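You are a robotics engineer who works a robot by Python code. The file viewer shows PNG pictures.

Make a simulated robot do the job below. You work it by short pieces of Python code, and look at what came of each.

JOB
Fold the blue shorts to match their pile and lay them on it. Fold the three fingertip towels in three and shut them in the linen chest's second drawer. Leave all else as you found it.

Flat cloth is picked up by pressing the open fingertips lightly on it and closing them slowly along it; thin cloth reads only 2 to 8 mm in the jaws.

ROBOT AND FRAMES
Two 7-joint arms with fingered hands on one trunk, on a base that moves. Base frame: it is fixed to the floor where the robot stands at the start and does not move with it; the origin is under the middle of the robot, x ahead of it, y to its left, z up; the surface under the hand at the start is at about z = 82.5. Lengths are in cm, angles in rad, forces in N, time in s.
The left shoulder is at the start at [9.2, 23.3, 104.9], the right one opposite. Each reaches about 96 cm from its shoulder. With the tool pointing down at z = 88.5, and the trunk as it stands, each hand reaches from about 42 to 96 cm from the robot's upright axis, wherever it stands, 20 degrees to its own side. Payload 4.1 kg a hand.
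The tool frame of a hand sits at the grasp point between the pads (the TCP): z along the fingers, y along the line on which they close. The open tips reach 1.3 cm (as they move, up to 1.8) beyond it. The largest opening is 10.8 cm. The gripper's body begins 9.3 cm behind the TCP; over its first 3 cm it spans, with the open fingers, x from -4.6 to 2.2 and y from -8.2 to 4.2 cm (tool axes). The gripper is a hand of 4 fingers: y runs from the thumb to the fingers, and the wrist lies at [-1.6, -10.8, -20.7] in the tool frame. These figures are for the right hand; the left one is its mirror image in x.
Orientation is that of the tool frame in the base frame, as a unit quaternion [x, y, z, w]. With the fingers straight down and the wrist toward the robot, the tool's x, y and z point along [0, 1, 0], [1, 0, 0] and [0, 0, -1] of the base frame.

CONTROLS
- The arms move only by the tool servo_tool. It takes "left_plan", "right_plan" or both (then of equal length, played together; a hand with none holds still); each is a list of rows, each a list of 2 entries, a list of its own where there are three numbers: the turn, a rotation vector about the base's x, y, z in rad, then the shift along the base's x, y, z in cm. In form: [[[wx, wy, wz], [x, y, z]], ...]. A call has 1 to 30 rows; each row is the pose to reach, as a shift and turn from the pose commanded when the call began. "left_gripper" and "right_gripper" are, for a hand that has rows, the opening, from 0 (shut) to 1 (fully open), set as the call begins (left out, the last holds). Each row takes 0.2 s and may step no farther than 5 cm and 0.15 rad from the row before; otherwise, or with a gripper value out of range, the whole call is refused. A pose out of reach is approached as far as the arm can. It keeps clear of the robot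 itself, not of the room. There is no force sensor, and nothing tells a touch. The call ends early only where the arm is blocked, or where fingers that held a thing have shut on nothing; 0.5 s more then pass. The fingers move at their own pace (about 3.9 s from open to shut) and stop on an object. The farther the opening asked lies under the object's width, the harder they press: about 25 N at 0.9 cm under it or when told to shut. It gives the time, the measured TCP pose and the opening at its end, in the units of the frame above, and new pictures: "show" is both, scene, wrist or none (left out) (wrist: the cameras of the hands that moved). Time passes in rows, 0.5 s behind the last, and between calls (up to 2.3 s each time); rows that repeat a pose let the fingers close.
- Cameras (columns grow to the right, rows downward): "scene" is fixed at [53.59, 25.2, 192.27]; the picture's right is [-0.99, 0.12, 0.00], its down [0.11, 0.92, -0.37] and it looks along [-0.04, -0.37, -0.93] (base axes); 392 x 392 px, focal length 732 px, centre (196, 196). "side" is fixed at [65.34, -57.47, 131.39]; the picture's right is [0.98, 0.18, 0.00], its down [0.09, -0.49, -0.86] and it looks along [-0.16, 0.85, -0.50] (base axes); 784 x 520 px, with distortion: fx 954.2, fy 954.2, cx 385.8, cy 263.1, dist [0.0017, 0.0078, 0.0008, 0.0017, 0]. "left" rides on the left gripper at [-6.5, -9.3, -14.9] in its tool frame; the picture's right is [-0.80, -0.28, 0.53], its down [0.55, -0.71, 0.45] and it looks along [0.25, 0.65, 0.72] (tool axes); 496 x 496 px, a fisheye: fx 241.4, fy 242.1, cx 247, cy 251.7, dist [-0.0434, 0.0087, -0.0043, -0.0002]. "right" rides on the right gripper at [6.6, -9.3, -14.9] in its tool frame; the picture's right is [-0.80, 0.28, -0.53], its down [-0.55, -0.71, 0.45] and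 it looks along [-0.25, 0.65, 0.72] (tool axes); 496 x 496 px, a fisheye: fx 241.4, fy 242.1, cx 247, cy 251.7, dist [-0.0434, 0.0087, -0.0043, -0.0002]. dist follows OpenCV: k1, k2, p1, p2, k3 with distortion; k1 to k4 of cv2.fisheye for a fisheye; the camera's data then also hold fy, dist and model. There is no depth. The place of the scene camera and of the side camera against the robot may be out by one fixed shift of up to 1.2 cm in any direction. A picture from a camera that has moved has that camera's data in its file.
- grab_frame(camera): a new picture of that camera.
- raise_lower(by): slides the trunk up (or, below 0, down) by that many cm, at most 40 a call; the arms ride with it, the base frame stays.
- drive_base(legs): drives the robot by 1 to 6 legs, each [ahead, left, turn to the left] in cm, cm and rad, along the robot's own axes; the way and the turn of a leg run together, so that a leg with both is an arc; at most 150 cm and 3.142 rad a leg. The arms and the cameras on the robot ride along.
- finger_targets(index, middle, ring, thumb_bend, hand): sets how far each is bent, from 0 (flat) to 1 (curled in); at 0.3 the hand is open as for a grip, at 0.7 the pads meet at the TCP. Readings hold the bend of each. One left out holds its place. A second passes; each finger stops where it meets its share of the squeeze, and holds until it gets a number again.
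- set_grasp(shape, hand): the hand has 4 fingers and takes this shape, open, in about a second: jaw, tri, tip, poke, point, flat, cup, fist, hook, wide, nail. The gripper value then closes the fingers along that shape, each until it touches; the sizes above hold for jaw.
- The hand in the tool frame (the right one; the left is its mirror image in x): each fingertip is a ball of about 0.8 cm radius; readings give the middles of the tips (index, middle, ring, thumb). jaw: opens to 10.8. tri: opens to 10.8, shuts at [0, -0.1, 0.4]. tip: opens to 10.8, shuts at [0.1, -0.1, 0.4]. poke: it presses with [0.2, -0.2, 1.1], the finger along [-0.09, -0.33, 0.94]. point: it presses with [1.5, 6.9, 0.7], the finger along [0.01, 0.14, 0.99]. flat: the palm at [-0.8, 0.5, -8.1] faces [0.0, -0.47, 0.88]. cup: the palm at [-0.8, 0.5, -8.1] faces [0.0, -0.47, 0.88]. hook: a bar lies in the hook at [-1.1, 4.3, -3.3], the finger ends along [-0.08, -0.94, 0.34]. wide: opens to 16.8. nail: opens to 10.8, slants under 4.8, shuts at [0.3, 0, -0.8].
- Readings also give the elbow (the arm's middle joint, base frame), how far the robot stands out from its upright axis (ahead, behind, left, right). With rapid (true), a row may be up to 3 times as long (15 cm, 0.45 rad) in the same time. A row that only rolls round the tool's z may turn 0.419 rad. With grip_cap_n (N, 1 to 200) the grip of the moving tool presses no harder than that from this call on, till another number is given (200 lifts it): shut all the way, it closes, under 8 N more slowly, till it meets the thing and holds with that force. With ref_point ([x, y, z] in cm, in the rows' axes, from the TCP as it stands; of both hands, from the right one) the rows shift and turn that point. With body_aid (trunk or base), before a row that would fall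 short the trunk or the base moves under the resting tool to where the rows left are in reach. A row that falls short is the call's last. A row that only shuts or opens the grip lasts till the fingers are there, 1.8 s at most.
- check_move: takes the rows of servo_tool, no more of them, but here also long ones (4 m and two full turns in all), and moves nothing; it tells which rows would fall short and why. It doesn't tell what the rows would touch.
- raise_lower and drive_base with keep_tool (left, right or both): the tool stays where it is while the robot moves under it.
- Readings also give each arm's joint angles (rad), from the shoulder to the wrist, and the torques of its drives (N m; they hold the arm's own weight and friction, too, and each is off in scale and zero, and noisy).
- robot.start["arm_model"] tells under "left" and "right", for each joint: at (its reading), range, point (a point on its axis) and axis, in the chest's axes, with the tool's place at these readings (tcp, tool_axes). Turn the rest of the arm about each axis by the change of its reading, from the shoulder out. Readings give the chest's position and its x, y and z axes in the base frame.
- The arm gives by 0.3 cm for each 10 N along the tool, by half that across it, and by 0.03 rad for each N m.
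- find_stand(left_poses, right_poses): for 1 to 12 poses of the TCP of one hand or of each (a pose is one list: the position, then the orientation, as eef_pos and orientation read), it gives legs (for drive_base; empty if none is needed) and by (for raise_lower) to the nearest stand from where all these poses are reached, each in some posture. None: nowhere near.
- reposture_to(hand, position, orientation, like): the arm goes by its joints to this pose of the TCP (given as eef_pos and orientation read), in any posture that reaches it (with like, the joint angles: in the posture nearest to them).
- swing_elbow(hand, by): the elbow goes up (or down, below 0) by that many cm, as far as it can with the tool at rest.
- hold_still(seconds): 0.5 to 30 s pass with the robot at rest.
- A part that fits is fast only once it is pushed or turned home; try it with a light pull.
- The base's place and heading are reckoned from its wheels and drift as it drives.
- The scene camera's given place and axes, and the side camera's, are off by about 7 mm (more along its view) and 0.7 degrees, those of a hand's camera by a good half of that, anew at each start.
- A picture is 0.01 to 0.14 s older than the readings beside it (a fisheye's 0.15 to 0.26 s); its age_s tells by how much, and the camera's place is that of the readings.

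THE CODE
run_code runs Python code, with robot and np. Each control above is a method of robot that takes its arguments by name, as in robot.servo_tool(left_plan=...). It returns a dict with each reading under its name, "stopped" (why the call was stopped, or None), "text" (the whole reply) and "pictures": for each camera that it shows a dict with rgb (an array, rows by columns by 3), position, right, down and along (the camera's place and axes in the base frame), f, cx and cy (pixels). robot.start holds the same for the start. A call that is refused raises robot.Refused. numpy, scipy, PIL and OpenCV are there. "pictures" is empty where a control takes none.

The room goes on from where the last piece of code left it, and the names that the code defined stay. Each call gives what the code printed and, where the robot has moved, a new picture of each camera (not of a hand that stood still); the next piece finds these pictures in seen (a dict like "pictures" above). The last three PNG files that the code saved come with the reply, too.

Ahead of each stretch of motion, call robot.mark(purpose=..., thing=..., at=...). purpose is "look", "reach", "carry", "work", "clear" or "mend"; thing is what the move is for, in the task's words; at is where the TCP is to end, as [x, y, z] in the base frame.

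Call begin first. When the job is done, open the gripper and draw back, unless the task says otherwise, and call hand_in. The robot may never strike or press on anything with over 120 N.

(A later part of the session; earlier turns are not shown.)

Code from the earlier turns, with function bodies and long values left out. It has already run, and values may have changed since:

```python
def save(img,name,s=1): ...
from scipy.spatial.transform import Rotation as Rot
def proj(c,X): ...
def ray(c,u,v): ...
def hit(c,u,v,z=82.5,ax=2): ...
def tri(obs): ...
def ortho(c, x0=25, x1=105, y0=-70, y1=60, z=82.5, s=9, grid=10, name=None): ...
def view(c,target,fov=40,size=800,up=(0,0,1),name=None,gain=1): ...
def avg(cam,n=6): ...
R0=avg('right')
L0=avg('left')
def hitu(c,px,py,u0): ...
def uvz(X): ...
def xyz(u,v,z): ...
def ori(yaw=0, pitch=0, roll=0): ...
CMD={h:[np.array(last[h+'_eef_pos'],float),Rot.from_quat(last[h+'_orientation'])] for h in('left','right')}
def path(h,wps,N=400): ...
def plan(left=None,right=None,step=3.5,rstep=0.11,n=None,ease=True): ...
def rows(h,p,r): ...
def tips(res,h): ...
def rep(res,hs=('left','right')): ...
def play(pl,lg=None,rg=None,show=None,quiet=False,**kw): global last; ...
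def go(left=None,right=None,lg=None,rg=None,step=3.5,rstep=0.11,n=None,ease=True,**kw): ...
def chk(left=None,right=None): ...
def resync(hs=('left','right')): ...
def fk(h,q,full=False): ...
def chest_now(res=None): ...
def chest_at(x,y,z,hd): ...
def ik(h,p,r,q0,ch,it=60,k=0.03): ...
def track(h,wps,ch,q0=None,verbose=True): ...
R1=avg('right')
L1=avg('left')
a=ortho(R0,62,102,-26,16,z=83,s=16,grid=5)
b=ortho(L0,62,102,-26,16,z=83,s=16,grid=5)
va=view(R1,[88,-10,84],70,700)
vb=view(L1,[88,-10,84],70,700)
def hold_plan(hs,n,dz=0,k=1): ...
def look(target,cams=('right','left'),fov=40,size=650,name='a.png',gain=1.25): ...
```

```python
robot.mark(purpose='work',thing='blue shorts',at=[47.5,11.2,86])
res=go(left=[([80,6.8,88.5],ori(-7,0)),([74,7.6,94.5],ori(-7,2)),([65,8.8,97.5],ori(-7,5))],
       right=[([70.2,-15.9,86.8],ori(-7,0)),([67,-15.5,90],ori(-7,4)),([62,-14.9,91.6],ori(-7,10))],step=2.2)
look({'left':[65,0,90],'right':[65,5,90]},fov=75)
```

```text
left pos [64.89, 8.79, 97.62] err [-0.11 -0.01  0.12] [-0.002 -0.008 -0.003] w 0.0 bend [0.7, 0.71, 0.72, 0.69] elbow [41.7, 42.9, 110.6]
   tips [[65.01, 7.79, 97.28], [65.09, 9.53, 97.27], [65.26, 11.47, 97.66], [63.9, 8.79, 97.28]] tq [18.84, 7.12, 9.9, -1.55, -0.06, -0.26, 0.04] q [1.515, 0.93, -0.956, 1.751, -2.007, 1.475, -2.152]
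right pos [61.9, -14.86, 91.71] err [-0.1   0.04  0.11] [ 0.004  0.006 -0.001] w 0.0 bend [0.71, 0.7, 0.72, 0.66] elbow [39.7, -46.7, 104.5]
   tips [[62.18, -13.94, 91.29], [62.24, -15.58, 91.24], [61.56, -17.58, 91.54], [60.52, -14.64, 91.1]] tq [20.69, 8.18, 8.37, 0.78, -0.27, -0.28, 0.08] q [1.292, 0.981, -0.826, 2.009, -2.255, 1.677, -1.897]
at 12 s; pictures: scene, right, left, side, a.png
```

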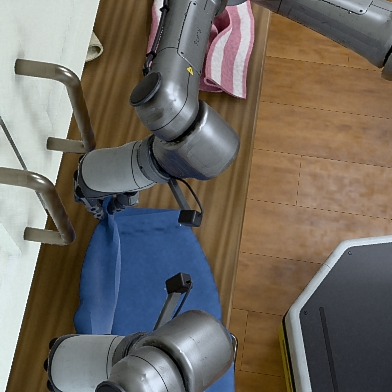

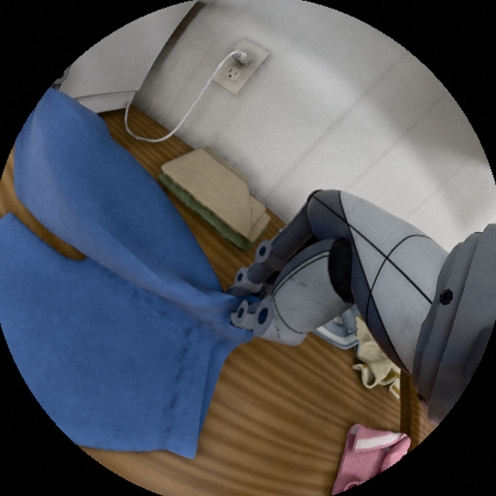

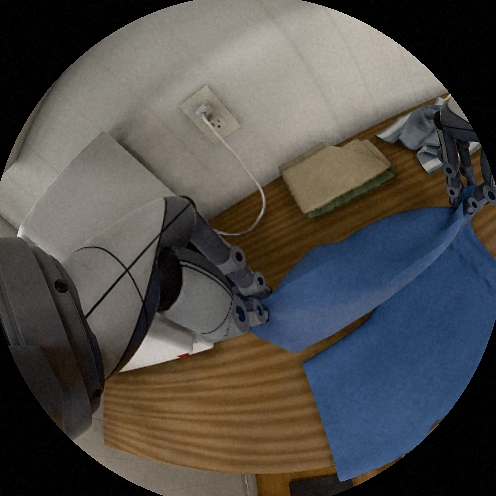

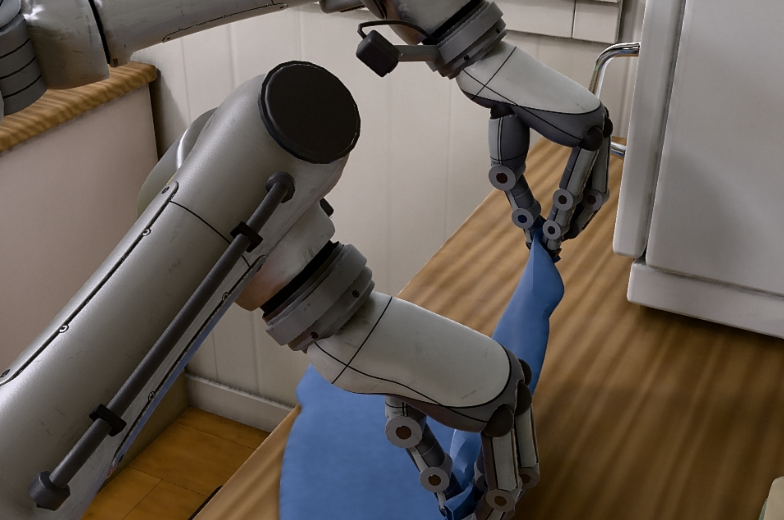

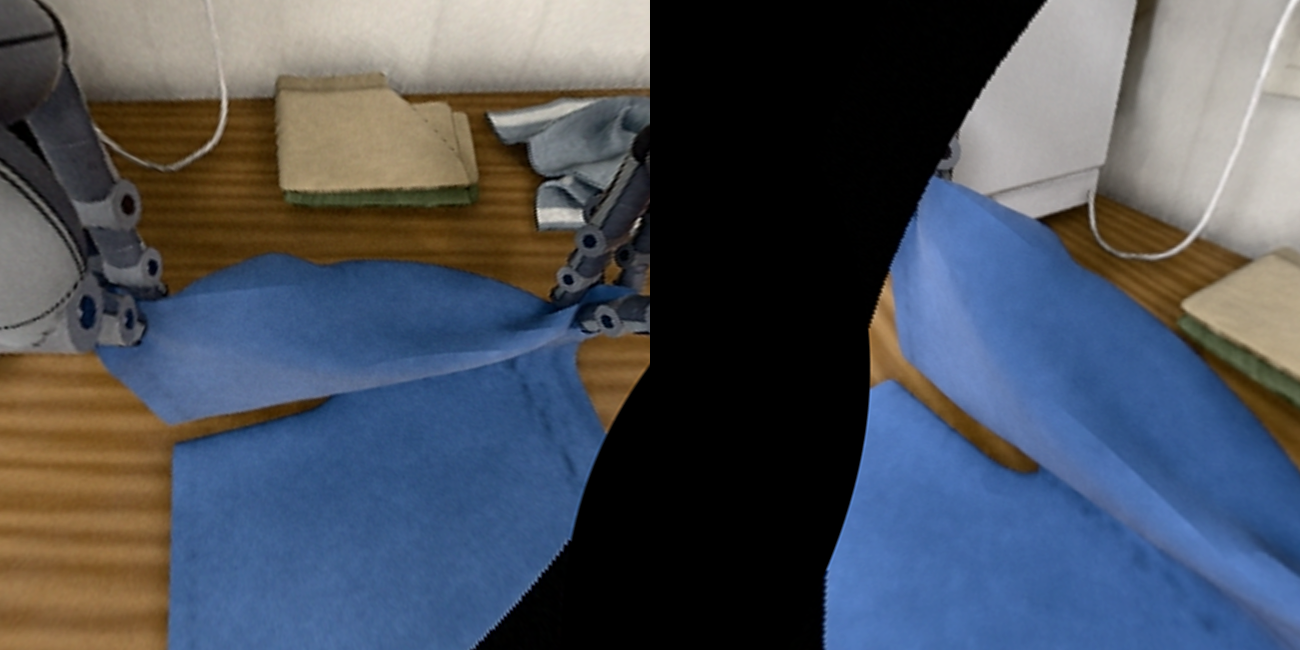

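```python
R2=avg('right',3);L2=avg('left',3);S2=avg('scene',2)
a=ortho(R2,38,78,-24,20,z=83,s=15,grid=5); b=ortho(L2,38,78,-24,20,z=83,s=15,grid=5)
save(np.hstack([a,b]),'a.png')
va=view(L2,[65,0,90],75,650); vb=view(R2,[65,5,90],75,650)
print(tri([(va,275,253),(vb,1052-650,232)]),tri([(va,325,266),(vb,1075-650,262)]))
r=chk(left=[([56,9.9,95.5],ori(-7,12)),([50.5,10.6,90.5],ori(-7,12)),([48.2,10.9,86],ori(-7,12))],right=[([57,-14.2,90.3],ori(-7,18)),([53.5,-13.7,88],ori(-7,24)),([52,-13.5,86],ori(-7,28))])
```

```text
(array([66.46,  1.94, 95.95]), array([0.23, 0.23])) (array([65.09, -0.1 , 95.82]), array([0.2, 0.2]))
every row is in reach
left fingertips at the last pose, as now bent (base frame): [[48.2, 9.9, 85.7], [48.4, 11.7, 85.7], [48.4, 13.6, 86.1], [47.2, 10.9, 85.6]]
right fingertips at the last pose, as now bent (base frame): [[52.3, -12.5, 85.8], [52.3, -14.2, 85.7], [51.6, -16.1, 86.0], [50.8, -13.3, 85.2]]
at 12 s; pictures: scene, side, a.png
```

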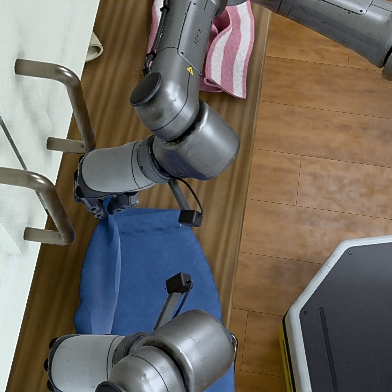

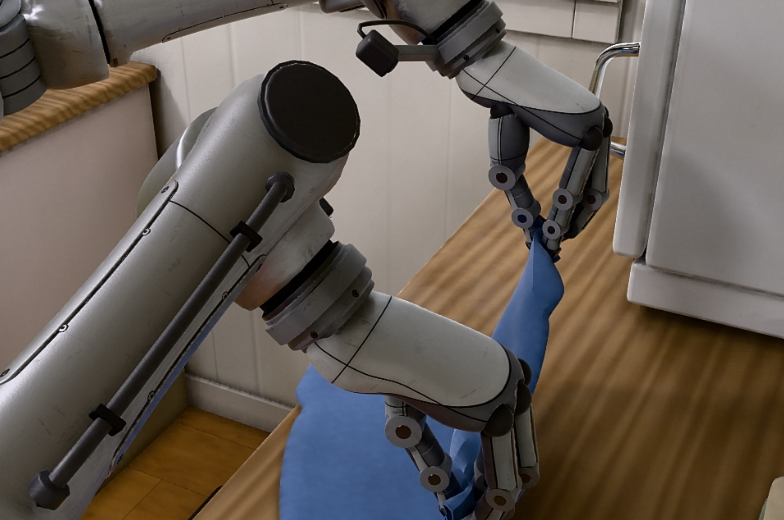

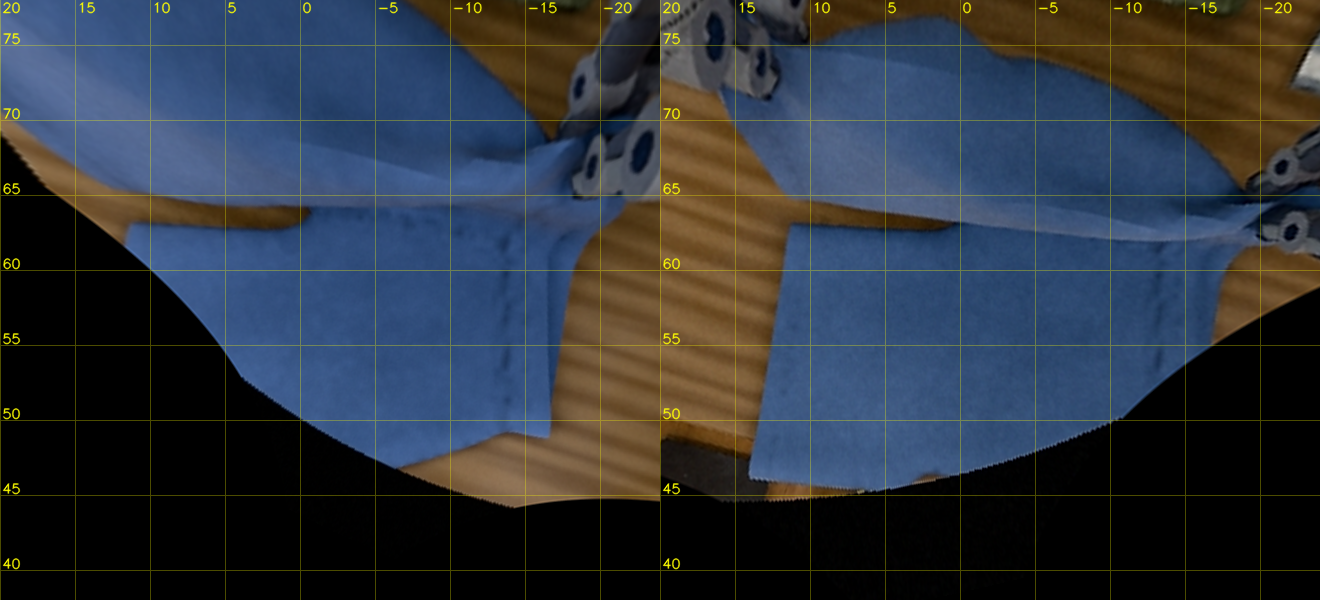

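```python
res=go(left=[([57,9.8,95.5],ori(-7,13)),([52,10.3,90.5],ori(-7,17)),([50.3,10.4,86.2],ori(-7,17))],right=[([57.5,-14.3,90.3],ori(-7,18)),([54.5,-13.8,88],ori(-7,26)),([53,-13.6,85.9],ori(-7,32))],step=2.2)
def omap(cams,x0,x1,y0,y1,z=83,s=14,name='a.png',n=3):
    ims=[ortho(avg(c,n),x0,x1,y0,y1,z=z,s=s,grid=5) for c in cams]
    save(np.hstack(ims) if len(ims)<4 else np.vstack([np.hstack(ims[:2]),np.hstack(ims[2:])]),name)
omap(['left','right','scene','side'],38,75,-24,20,z=83.5,s=15)
```

```text
left pos [50.17, 10.44, 86.3] err [-0.13  0.04  0.1 ] [-0.001  0.001 -0.004] w 0.0 bend [0.7, 0.71, 0.72, 0.69] elbow [39.5, 47.0, 105.1]
   tips [[50.35, 9.43, 86.02], [50.44, 11.17, 85.98], [50.54, 13.13, 86.35], [49.27, 10.43, 85.77]] tq [14.69, 6.49, 8.27, -1.43, -0.62, -0.11, 0.19] q [1.316, 1.004, -1.033, 2.459, -2.402, 1.644, -1.625]
right pos [52.89, -13.56, 85.97] err [-0.11  0.04  0.07] [-0.001  0.003 -0.001] w 0.0 bend [0.71, 0.7, 0.72, 0.66] elbow [41.8, -43.4, 107.4]
   tips [[53.31, -12.66, 85.64], [53.47, -14.36, 85.71], [52.61, -16.29, 85.82], [51.95, -13.45, 84.93]] tq [17.96, 6.63, 7.12, 1.48, -0.7, 0.34, 0.07] q [1.447, 0.927, -1.33, 2.517, -2.719, 1.93, -1.304]
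at 14 s; pictures: scene, right, left, side, a.png
```

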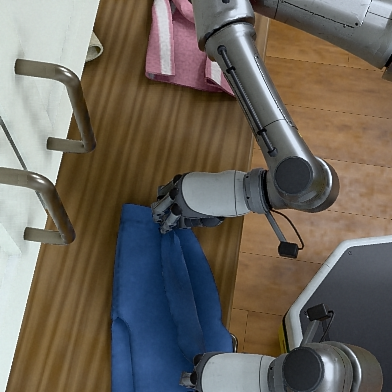

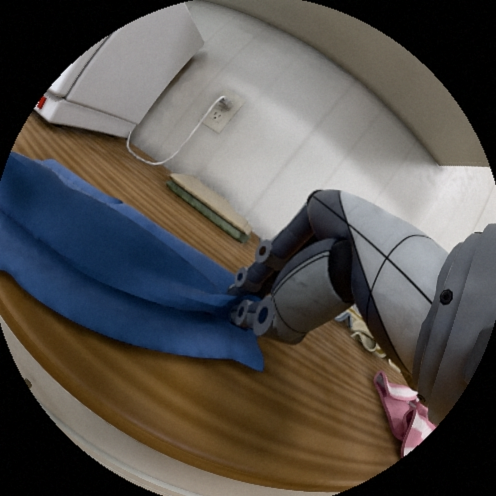

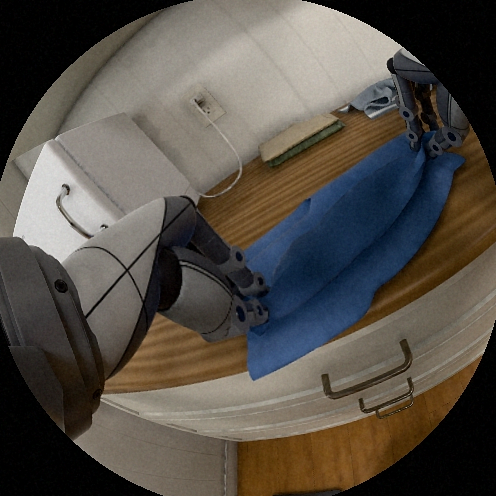

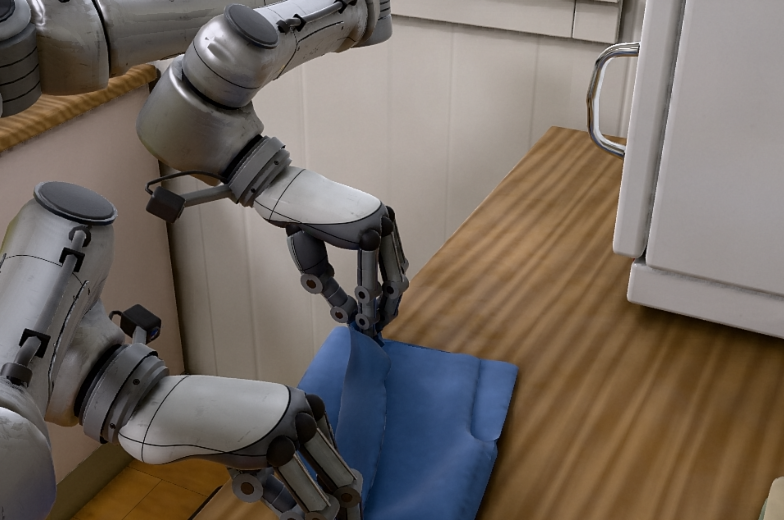

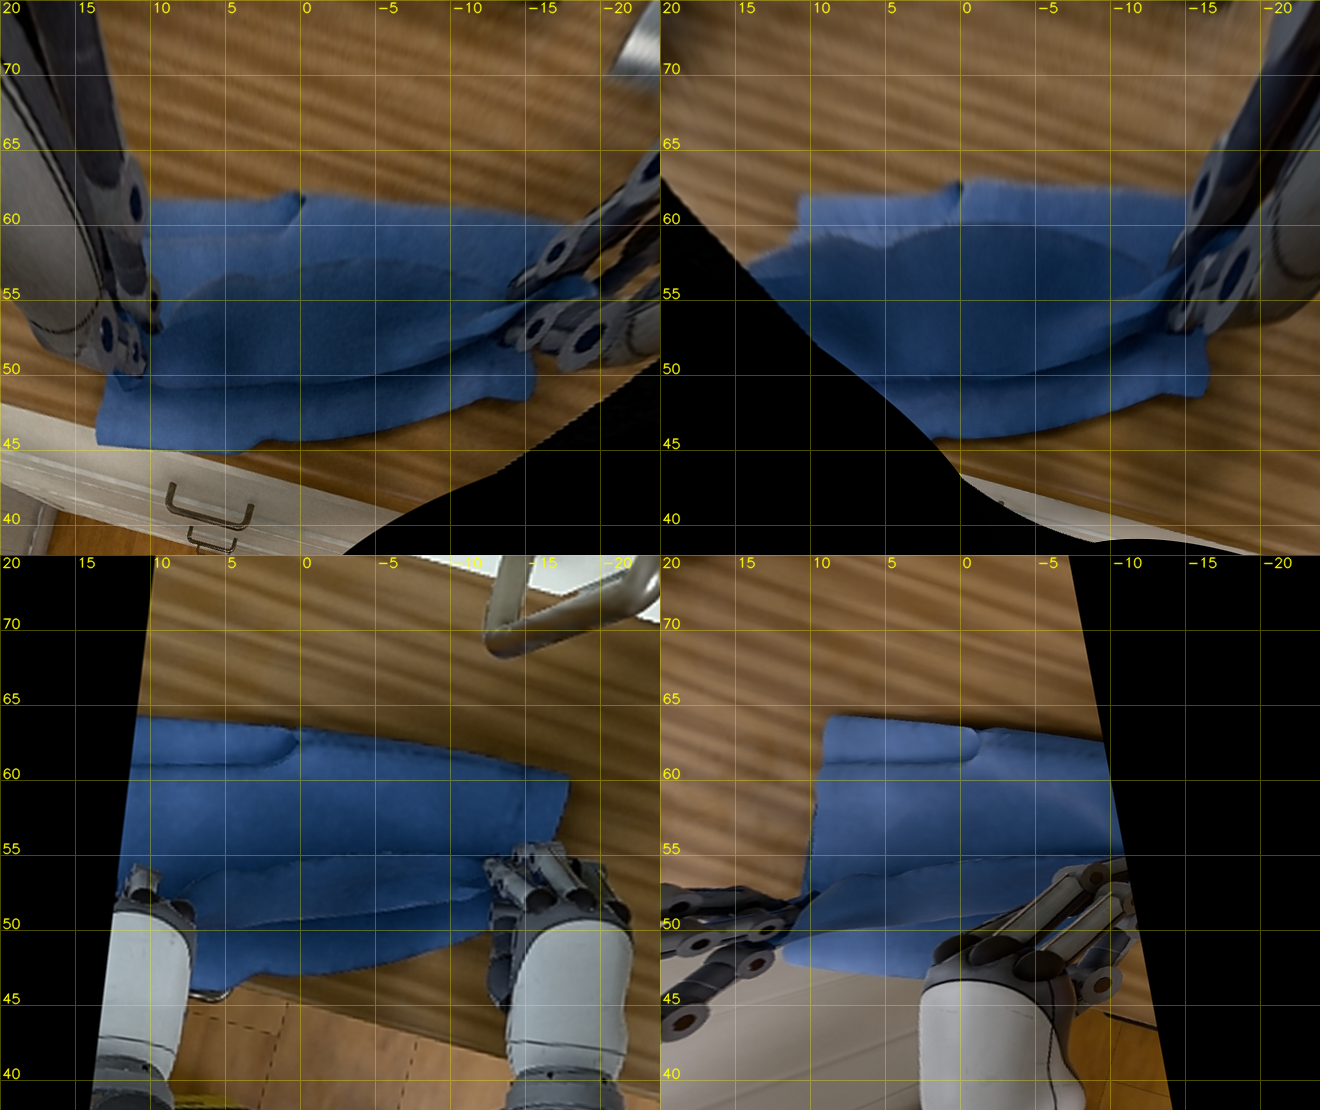

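```python
res=go(left=[([53.0,10.1,88.0],ori(-7,22)),([54.0,10.0,87.6],ori(-7,26)),([53.4,10.0,85.9],ori(-7,26))],right=[([54.4,-13.7,86.8],ori(-7,32)),([55.0,-13.7,86.6],ori(-7,33)),([54.6,-13.7,85.7],ori(-7,33))],step=1.2)
omap(['left','right','scene','side'],38,75,-24,20,z=83.5,s=15)
```

```text
left pos [53.32, 10.07, 86.03] err [-0.08  0.07  0.13] [-0.001 -0.001 -0.001] w 0.0 bend [0.7, 0.71, 0.72, 0.69] elbow [39.5, 46.9, 103.5]
   tips [[53.54, 9.05, 85.8], [53.63, 10.8, 85.74], [53.67, 12.76, 86.08], [52.51, 10.05, 85.36]] tq [14.88, 6.3, 8.34, -0.74, -0.9, -0.02, 0.11] q [1.279, 0.99, -1.08, 2.468, -2.634, 1.634, -1.614]
right pos [54.49, -13.63, 85.81] err [-0.11  0.07  0.11] [-0.001  0.004 -0.002] w 0.0 bend [0.71, 0.7, 0.72, 0.66] elbow [42.1, -41.9, 111.8]
   tips [[54.92, -12.73, 85.49], [55.07, -14.43, 85.56], [54.21, -16.36, 85.66], [53.57, -13.52, 84.76]] tq [17.48, 6.93, 6.72, 1.06, -0.67, 0.52, 0.09] q [1.6, 0.925, -1.52, 2.47, -2.697, 1.845, -1.169]
at 16 s; pictures: scene, right, left, side, a.png
```

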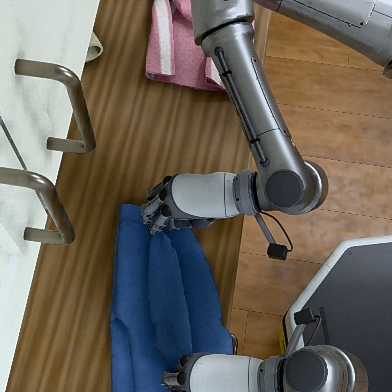

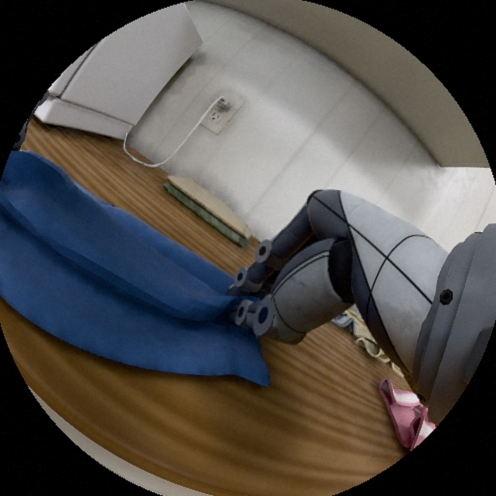

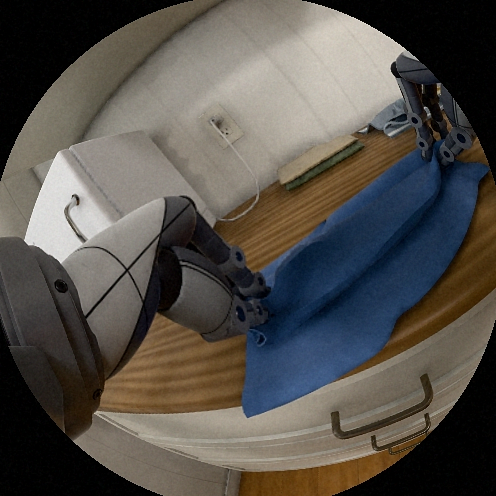

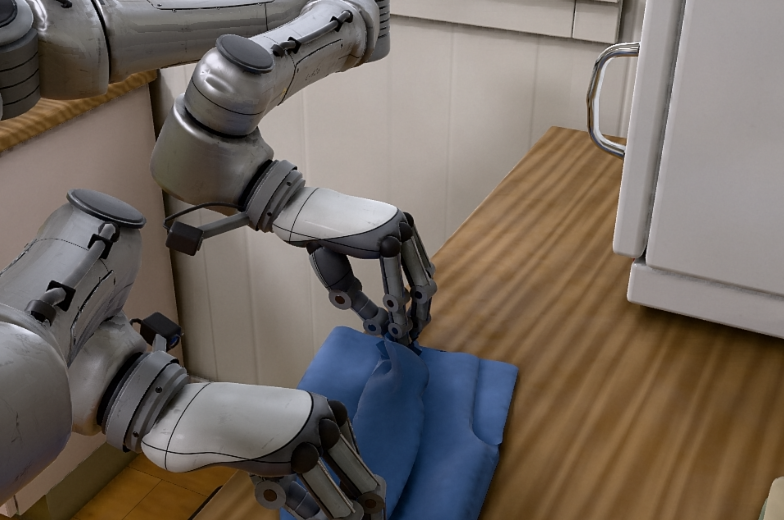

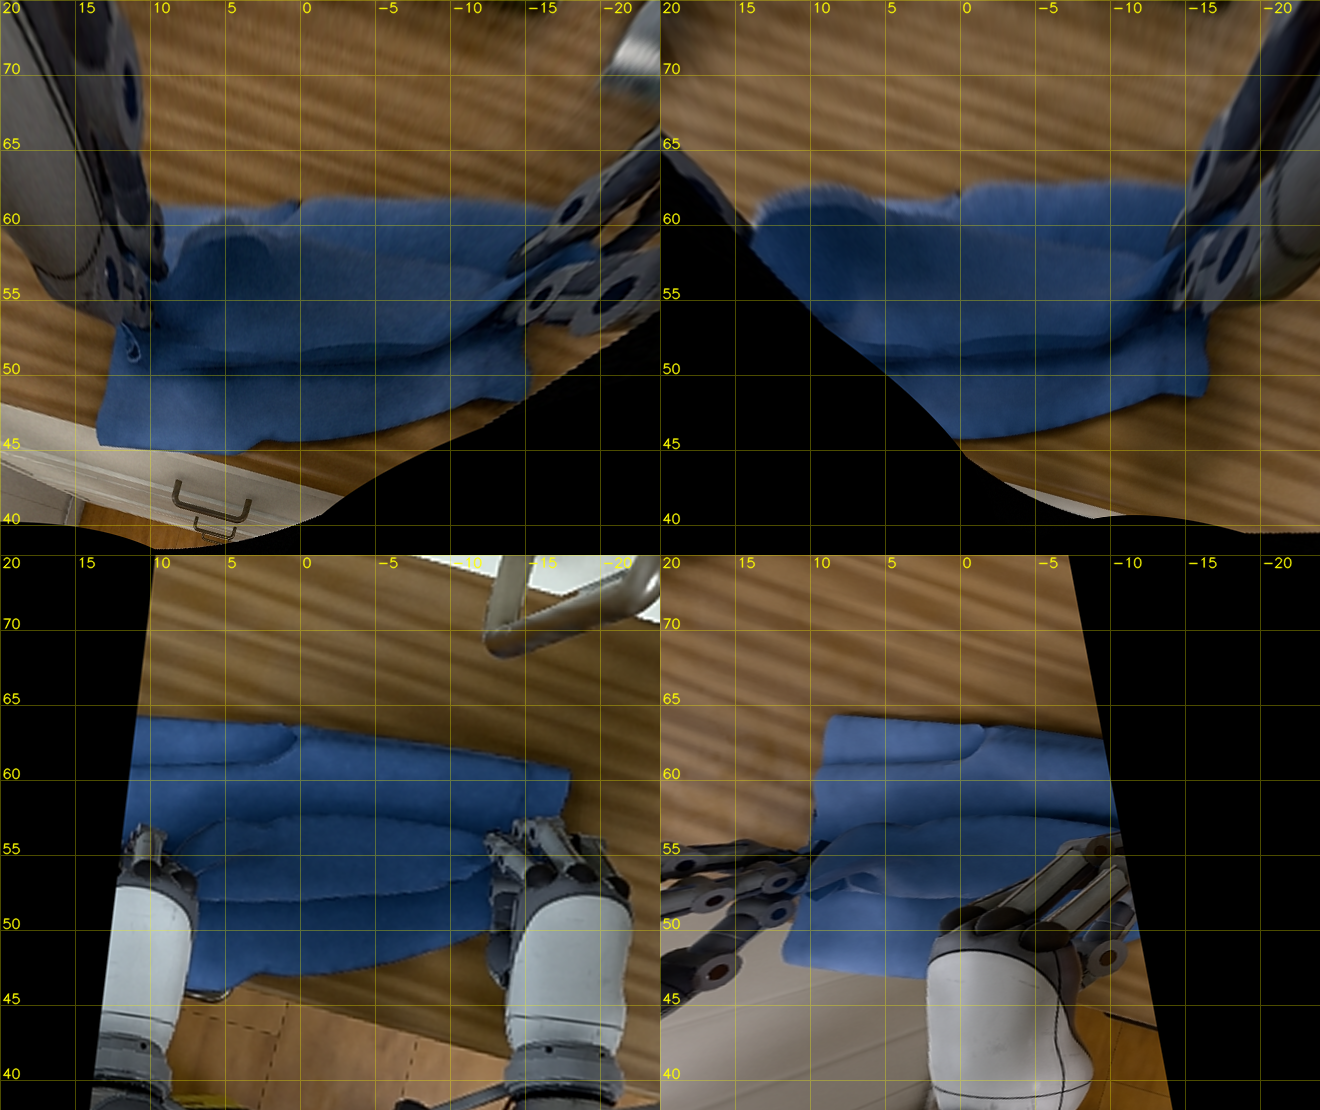

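```python
robot.mark(purpose='mend',thing='blue shorts',at=[53.3,10,86.2])
res=go(left=[([56,9.8,91],ori(-7,22)),([60.5,9.4,95.5],ori(-7,18)),([64.5,9,96.8],ori(-7,15))],right=[([56.5,-14,88.5],ori(-7,30)),([59.5,-14.5,90.7],ori(-7,27)),([62.7,-14.9,91.2],ori(-7,25))],step=2.2,quiet=True)
res=go(left=[([62.3,9.3,94],ori(-7,18)),([58,9.7,91.6],ori(-7,22))],right=[([60.6,-14.6,90.3],ori(-7,28)),([58.3,-14.2,89.2],ori(-7,31))],step=2.0)
omap(['left','right','scene','side'],38,75,-24,20,z=83.5,s=15)
```

```text
left pos [57.9, 9.8, 91.64] err [-0.1   0.1   0.04] [ 0.004  0.002 -0.001] w 0.0 bend [0.7, 0.71, 0.72, 0.69] elbow [39.3, 46.9, 107.8]
   tips [[58.11, 8.79, 91.38], [58.19, 10.53, 91.33], [58.26, 12.49, 91.7], [57.05, 9.79, 91.03]] tq [15.65, 6.77, 9.25, -1.72, -0.8, -0.19, 0.09] q [1.393, 1.028, -1.007, 2.262, -2.389, 1.504, -1.763]
right pos [58.21, -14.17, 89.26] err [-0.09  0.03  0.06] [0.003 0.003 0.001] w 0.0 bend [0.71, 0.7, 0.72, 0.66] elbow [39.8, -43.6, 116.0]
   tips [[58.63, -13.26, 88.93], [58.78, -14.96, 88.98], [57.93, -16.9, 89.1], [57.25, -14.05, 88.24]] tq [18.29, 5.22, 7.46, -0.18, -0.83, 0.38, 0.13] q [1.71, 1.014, -1.525, 2.358, -2.569, 1.646, -1.234]
at 20 s; pictures: scene, right, left, side, a.png
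```

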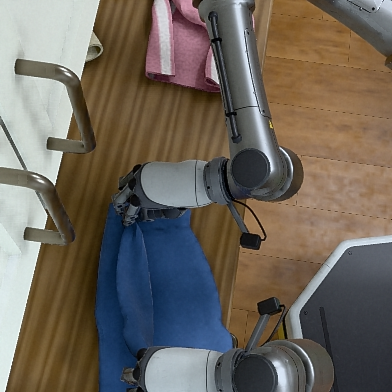

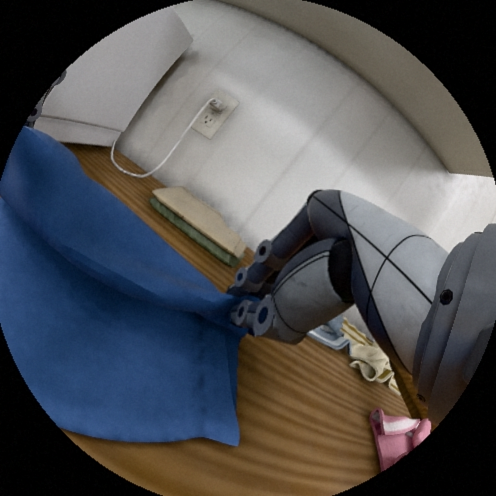

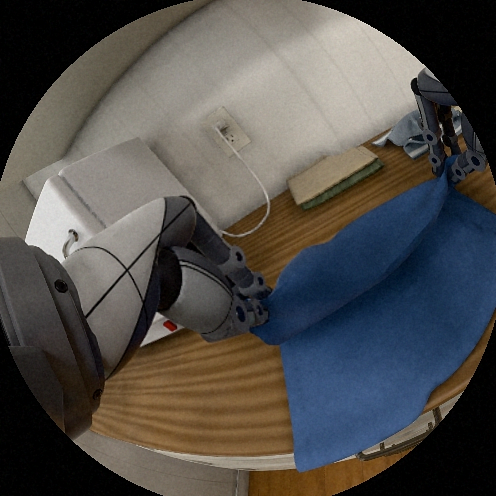

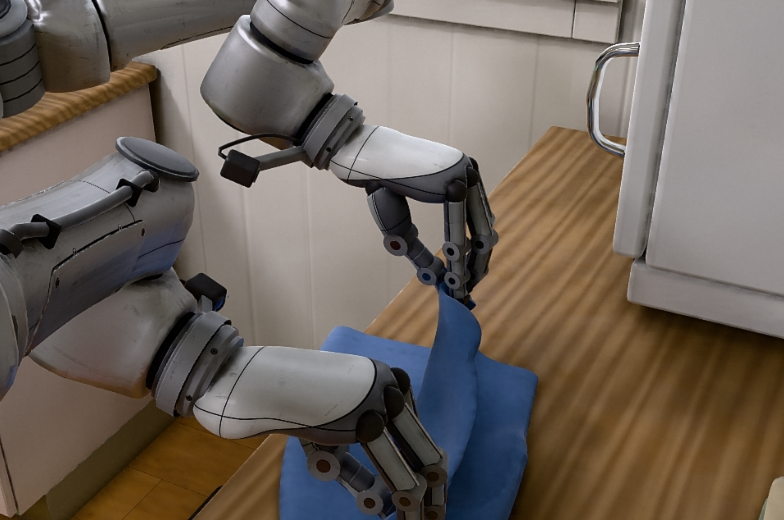

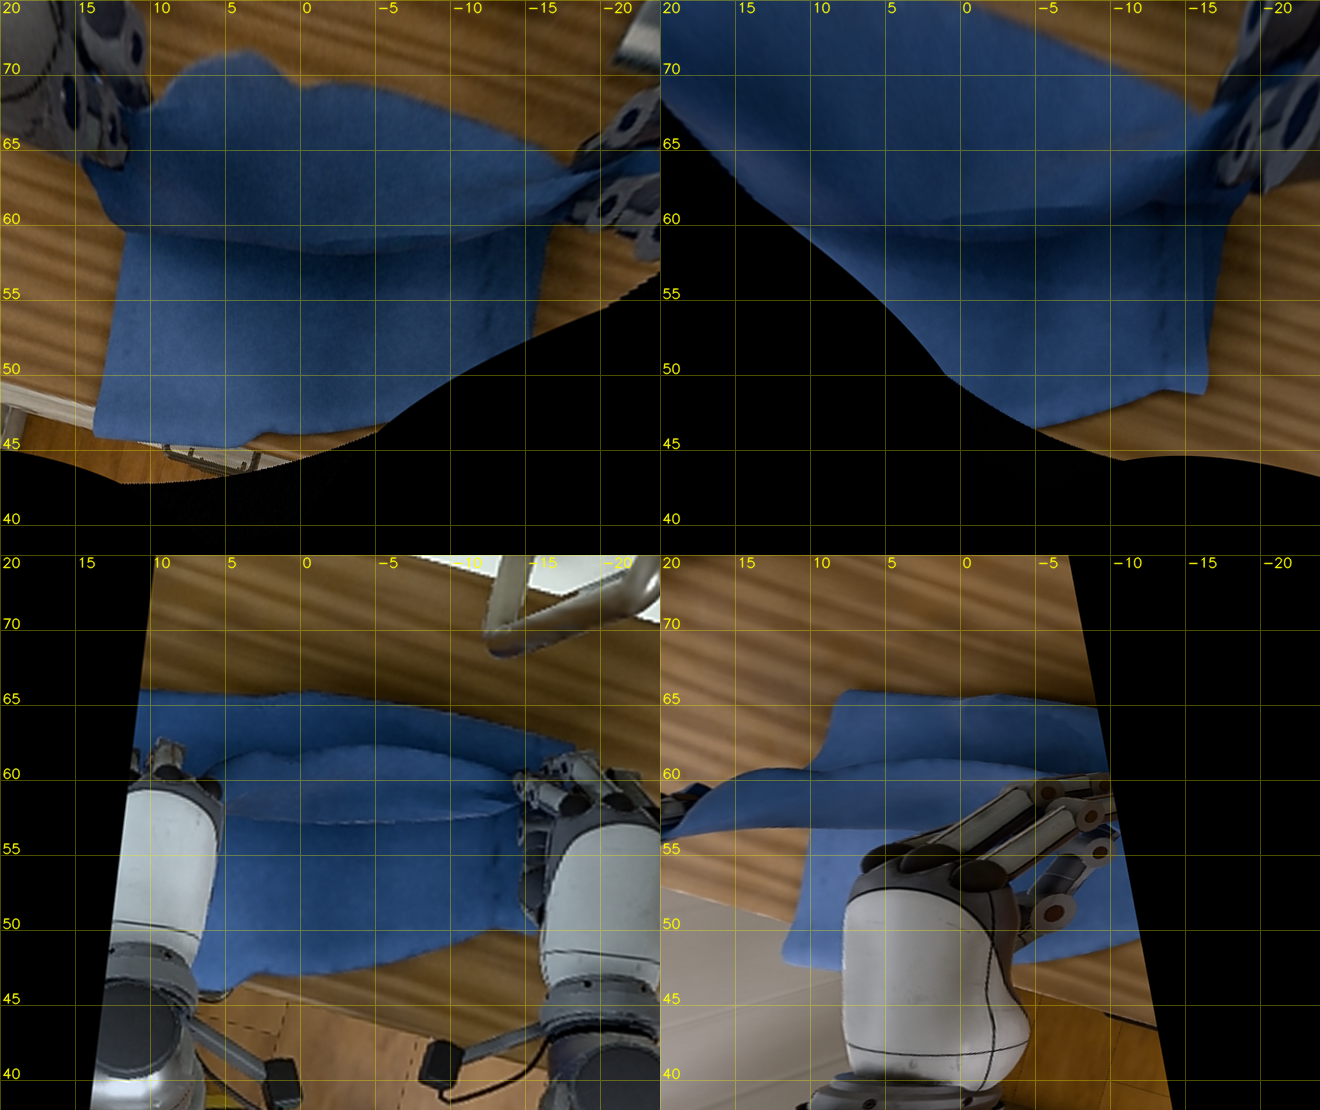

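```python
robot.mark(purpose='work',thing='blue shorts',at=[53.2,10.4,86])
res=go(left=[([54.4,10.3,89],ori(-7,25)),([53.1,10.5,86.0],ori(-7,25))],right=[([55.8,-13.9,87.6],ori(-7,33)),([54.9,-13.7,85.8],ori(-7,33))],step=1.6)
omap(['left','right','scene','side'],38,75,-24,20,z=83.5,s=15)
```

```text
left pos [52.94, 10.58, 86.07] err [-0.16  0.08  0.07] [ 0.     0.001 -0.002] w 0.0 bend [0.7, 0.71, 0.72, 0.69] elbow [39.1, 47.4, 104.0]
   tips [[53.16, 9.57, 85.83], [53.25, 11.31, 85.77], [53.3, 13.27, 86.12], [52.12, 10.56, 85.42]] tq [14.86, 6.63, 8.6, -0.8, -0.98, -0.01, 0.13] q [1.286, 1.011, -1.075, 2.473, -2.599, 1.618, -1.616]
right pos [54.77, -13.59, 85.89] err [-0.13  0.11  0.09] [0.    0.001 0.001] w 0.0 bend [0.71, 0.7, 0.72, 0.66] elbow [42.1, -40.2, 115.0]
   tips [[55.2, -12.68, 85.57], [55.35, -14.39, 85.64], [54.5, -16.32, 85.74], [53.85, -13.48, 84.84]] tq [18.08, 6.08, 6.7, 0.95, -0.63, 0.58, 0.14] q [1.712, 0.906, -1.642, 2.456, -2.66, 1.799, -1.066]
at 22 s; pictures: scene, right, left, side, a.png
```

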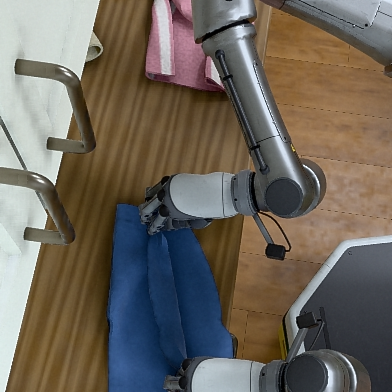

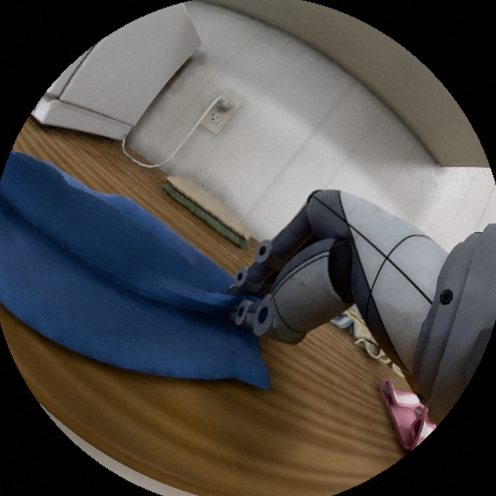

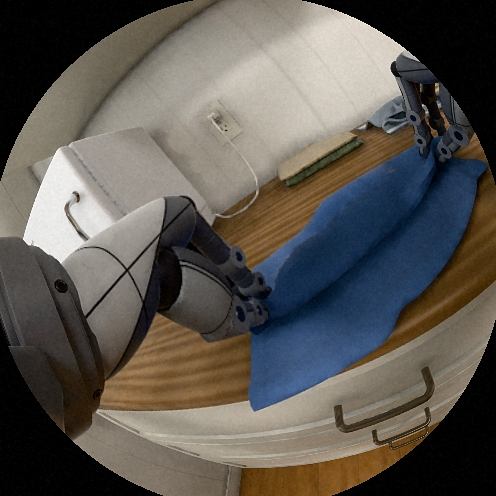

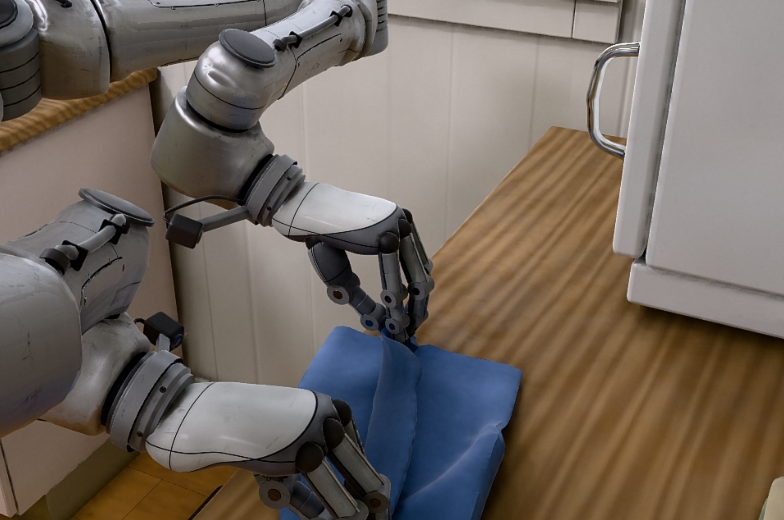

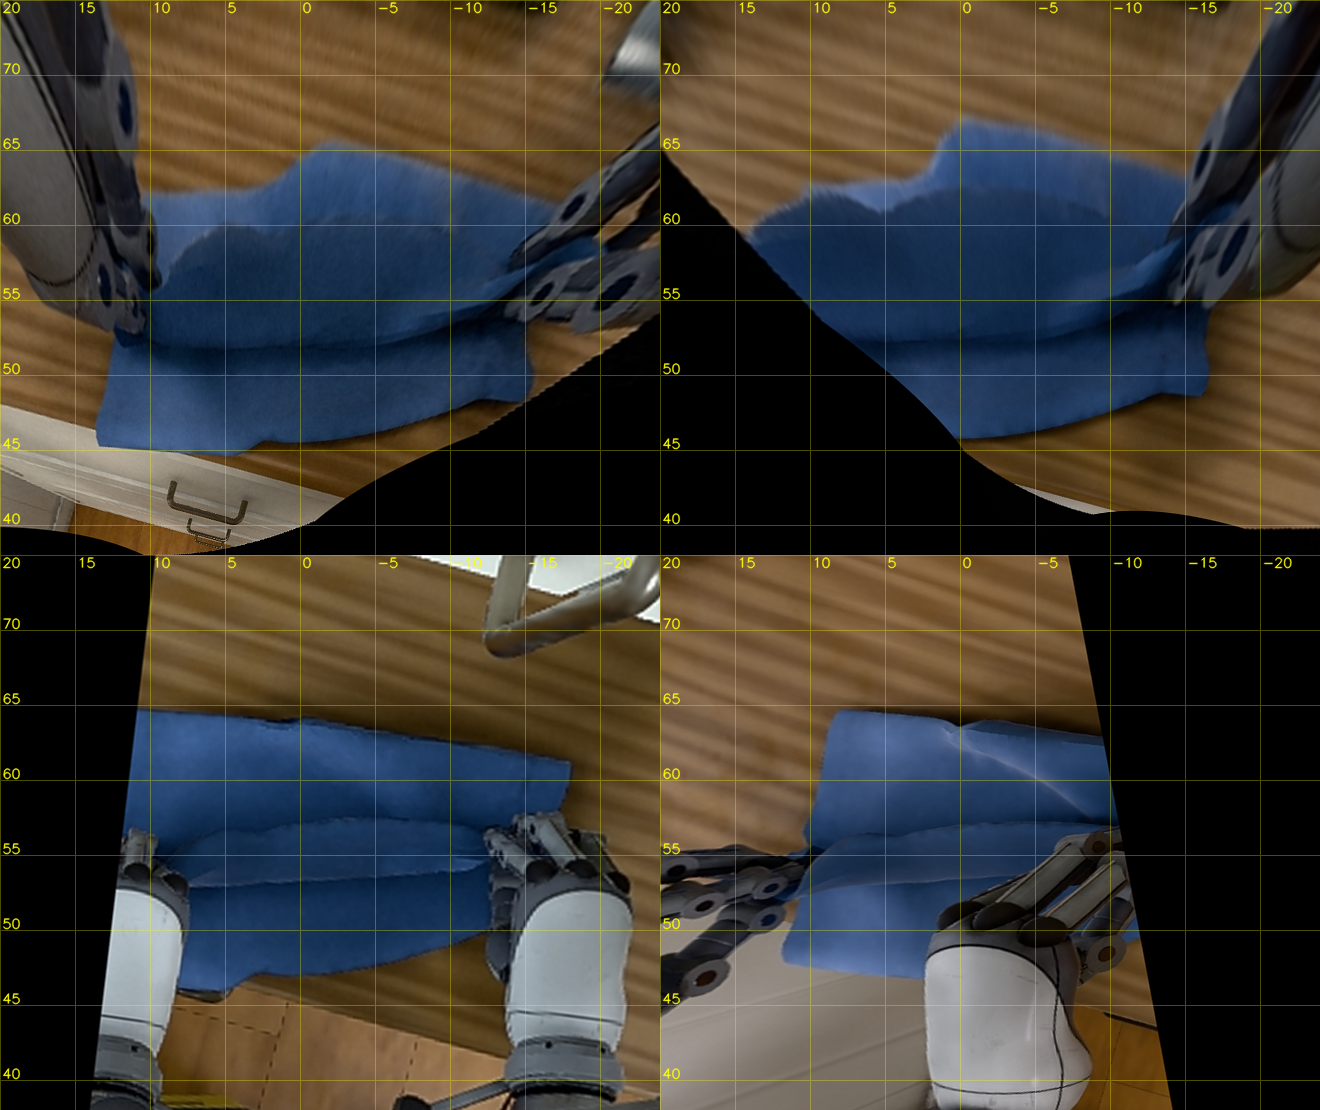

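```python
robot.mark(purpose='clear',thing='blue shorts',at=[46.5,11.2,85.6])
pl=plan(left=[([51.5,10.7,85.8],ori(-7,14)),([46.8,11.2,85.6],ori(-7,0))],right=[([53.3,-13.5,85.8],ori(-7,18)),([48.6,-13.0,85.6],ori(-7,0))],n=10)
hp=hold_plan(['left','right'],2)
pl={h:(np.vstack([hp[h][0],pl[h][0]]),Rot.concatenate([hp[h][1],pl[h][1]])) for h in pl}
res=play(pl,lg=0.42,rg=0.42)
omap(['left','right','scene','side'],38,75,-24,20,z=83.5,s=15)
```

```text
left pos [46.68, 11.29, 85.74] err [-0.12  0.09  0.14] [-0.    -0.006 -0.004] w 4.62 bend [0.53, 0.53, 0.53, 0.53] elbow [39.1, 47.3, 106.4]
   tips [[49.72, 10.11, 85.37], [49.76, 11.9, 85.35], [50.06, 13.55, 85.76], [43.59, 11.99, 85.45]] tq [15.14, 6.98, 8.36, -1.55, -0.04, -0.2, 0.05] q [1.351, 1.028, -1.011, 2.354, -2.058, 1.606, -1.702]
right pos [48.54, -12.88, 85.75] err [-0.06  0.12  0.15] [-0.003 -0.003 -0.002] w 4.62 bend [0.54, 0.53, 0.53, 0.53] elbow [38.6, -44.3, 117.8]
   tips [[51.59, -12.36, 85.38], [51.38, -14.32, 85.43], [51.28, -15.92, 85.72], [45.51, -12.81, 85.49]] tq [17.16, 5.81, 7.16, -0.65, 0.0, 0.08, 0.14] q [1.761, 1.056, -1.506, 2.295, -1.986, 1.44, -1.342]
at 25 s; pictures: scene, right, left, side, a.png
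```

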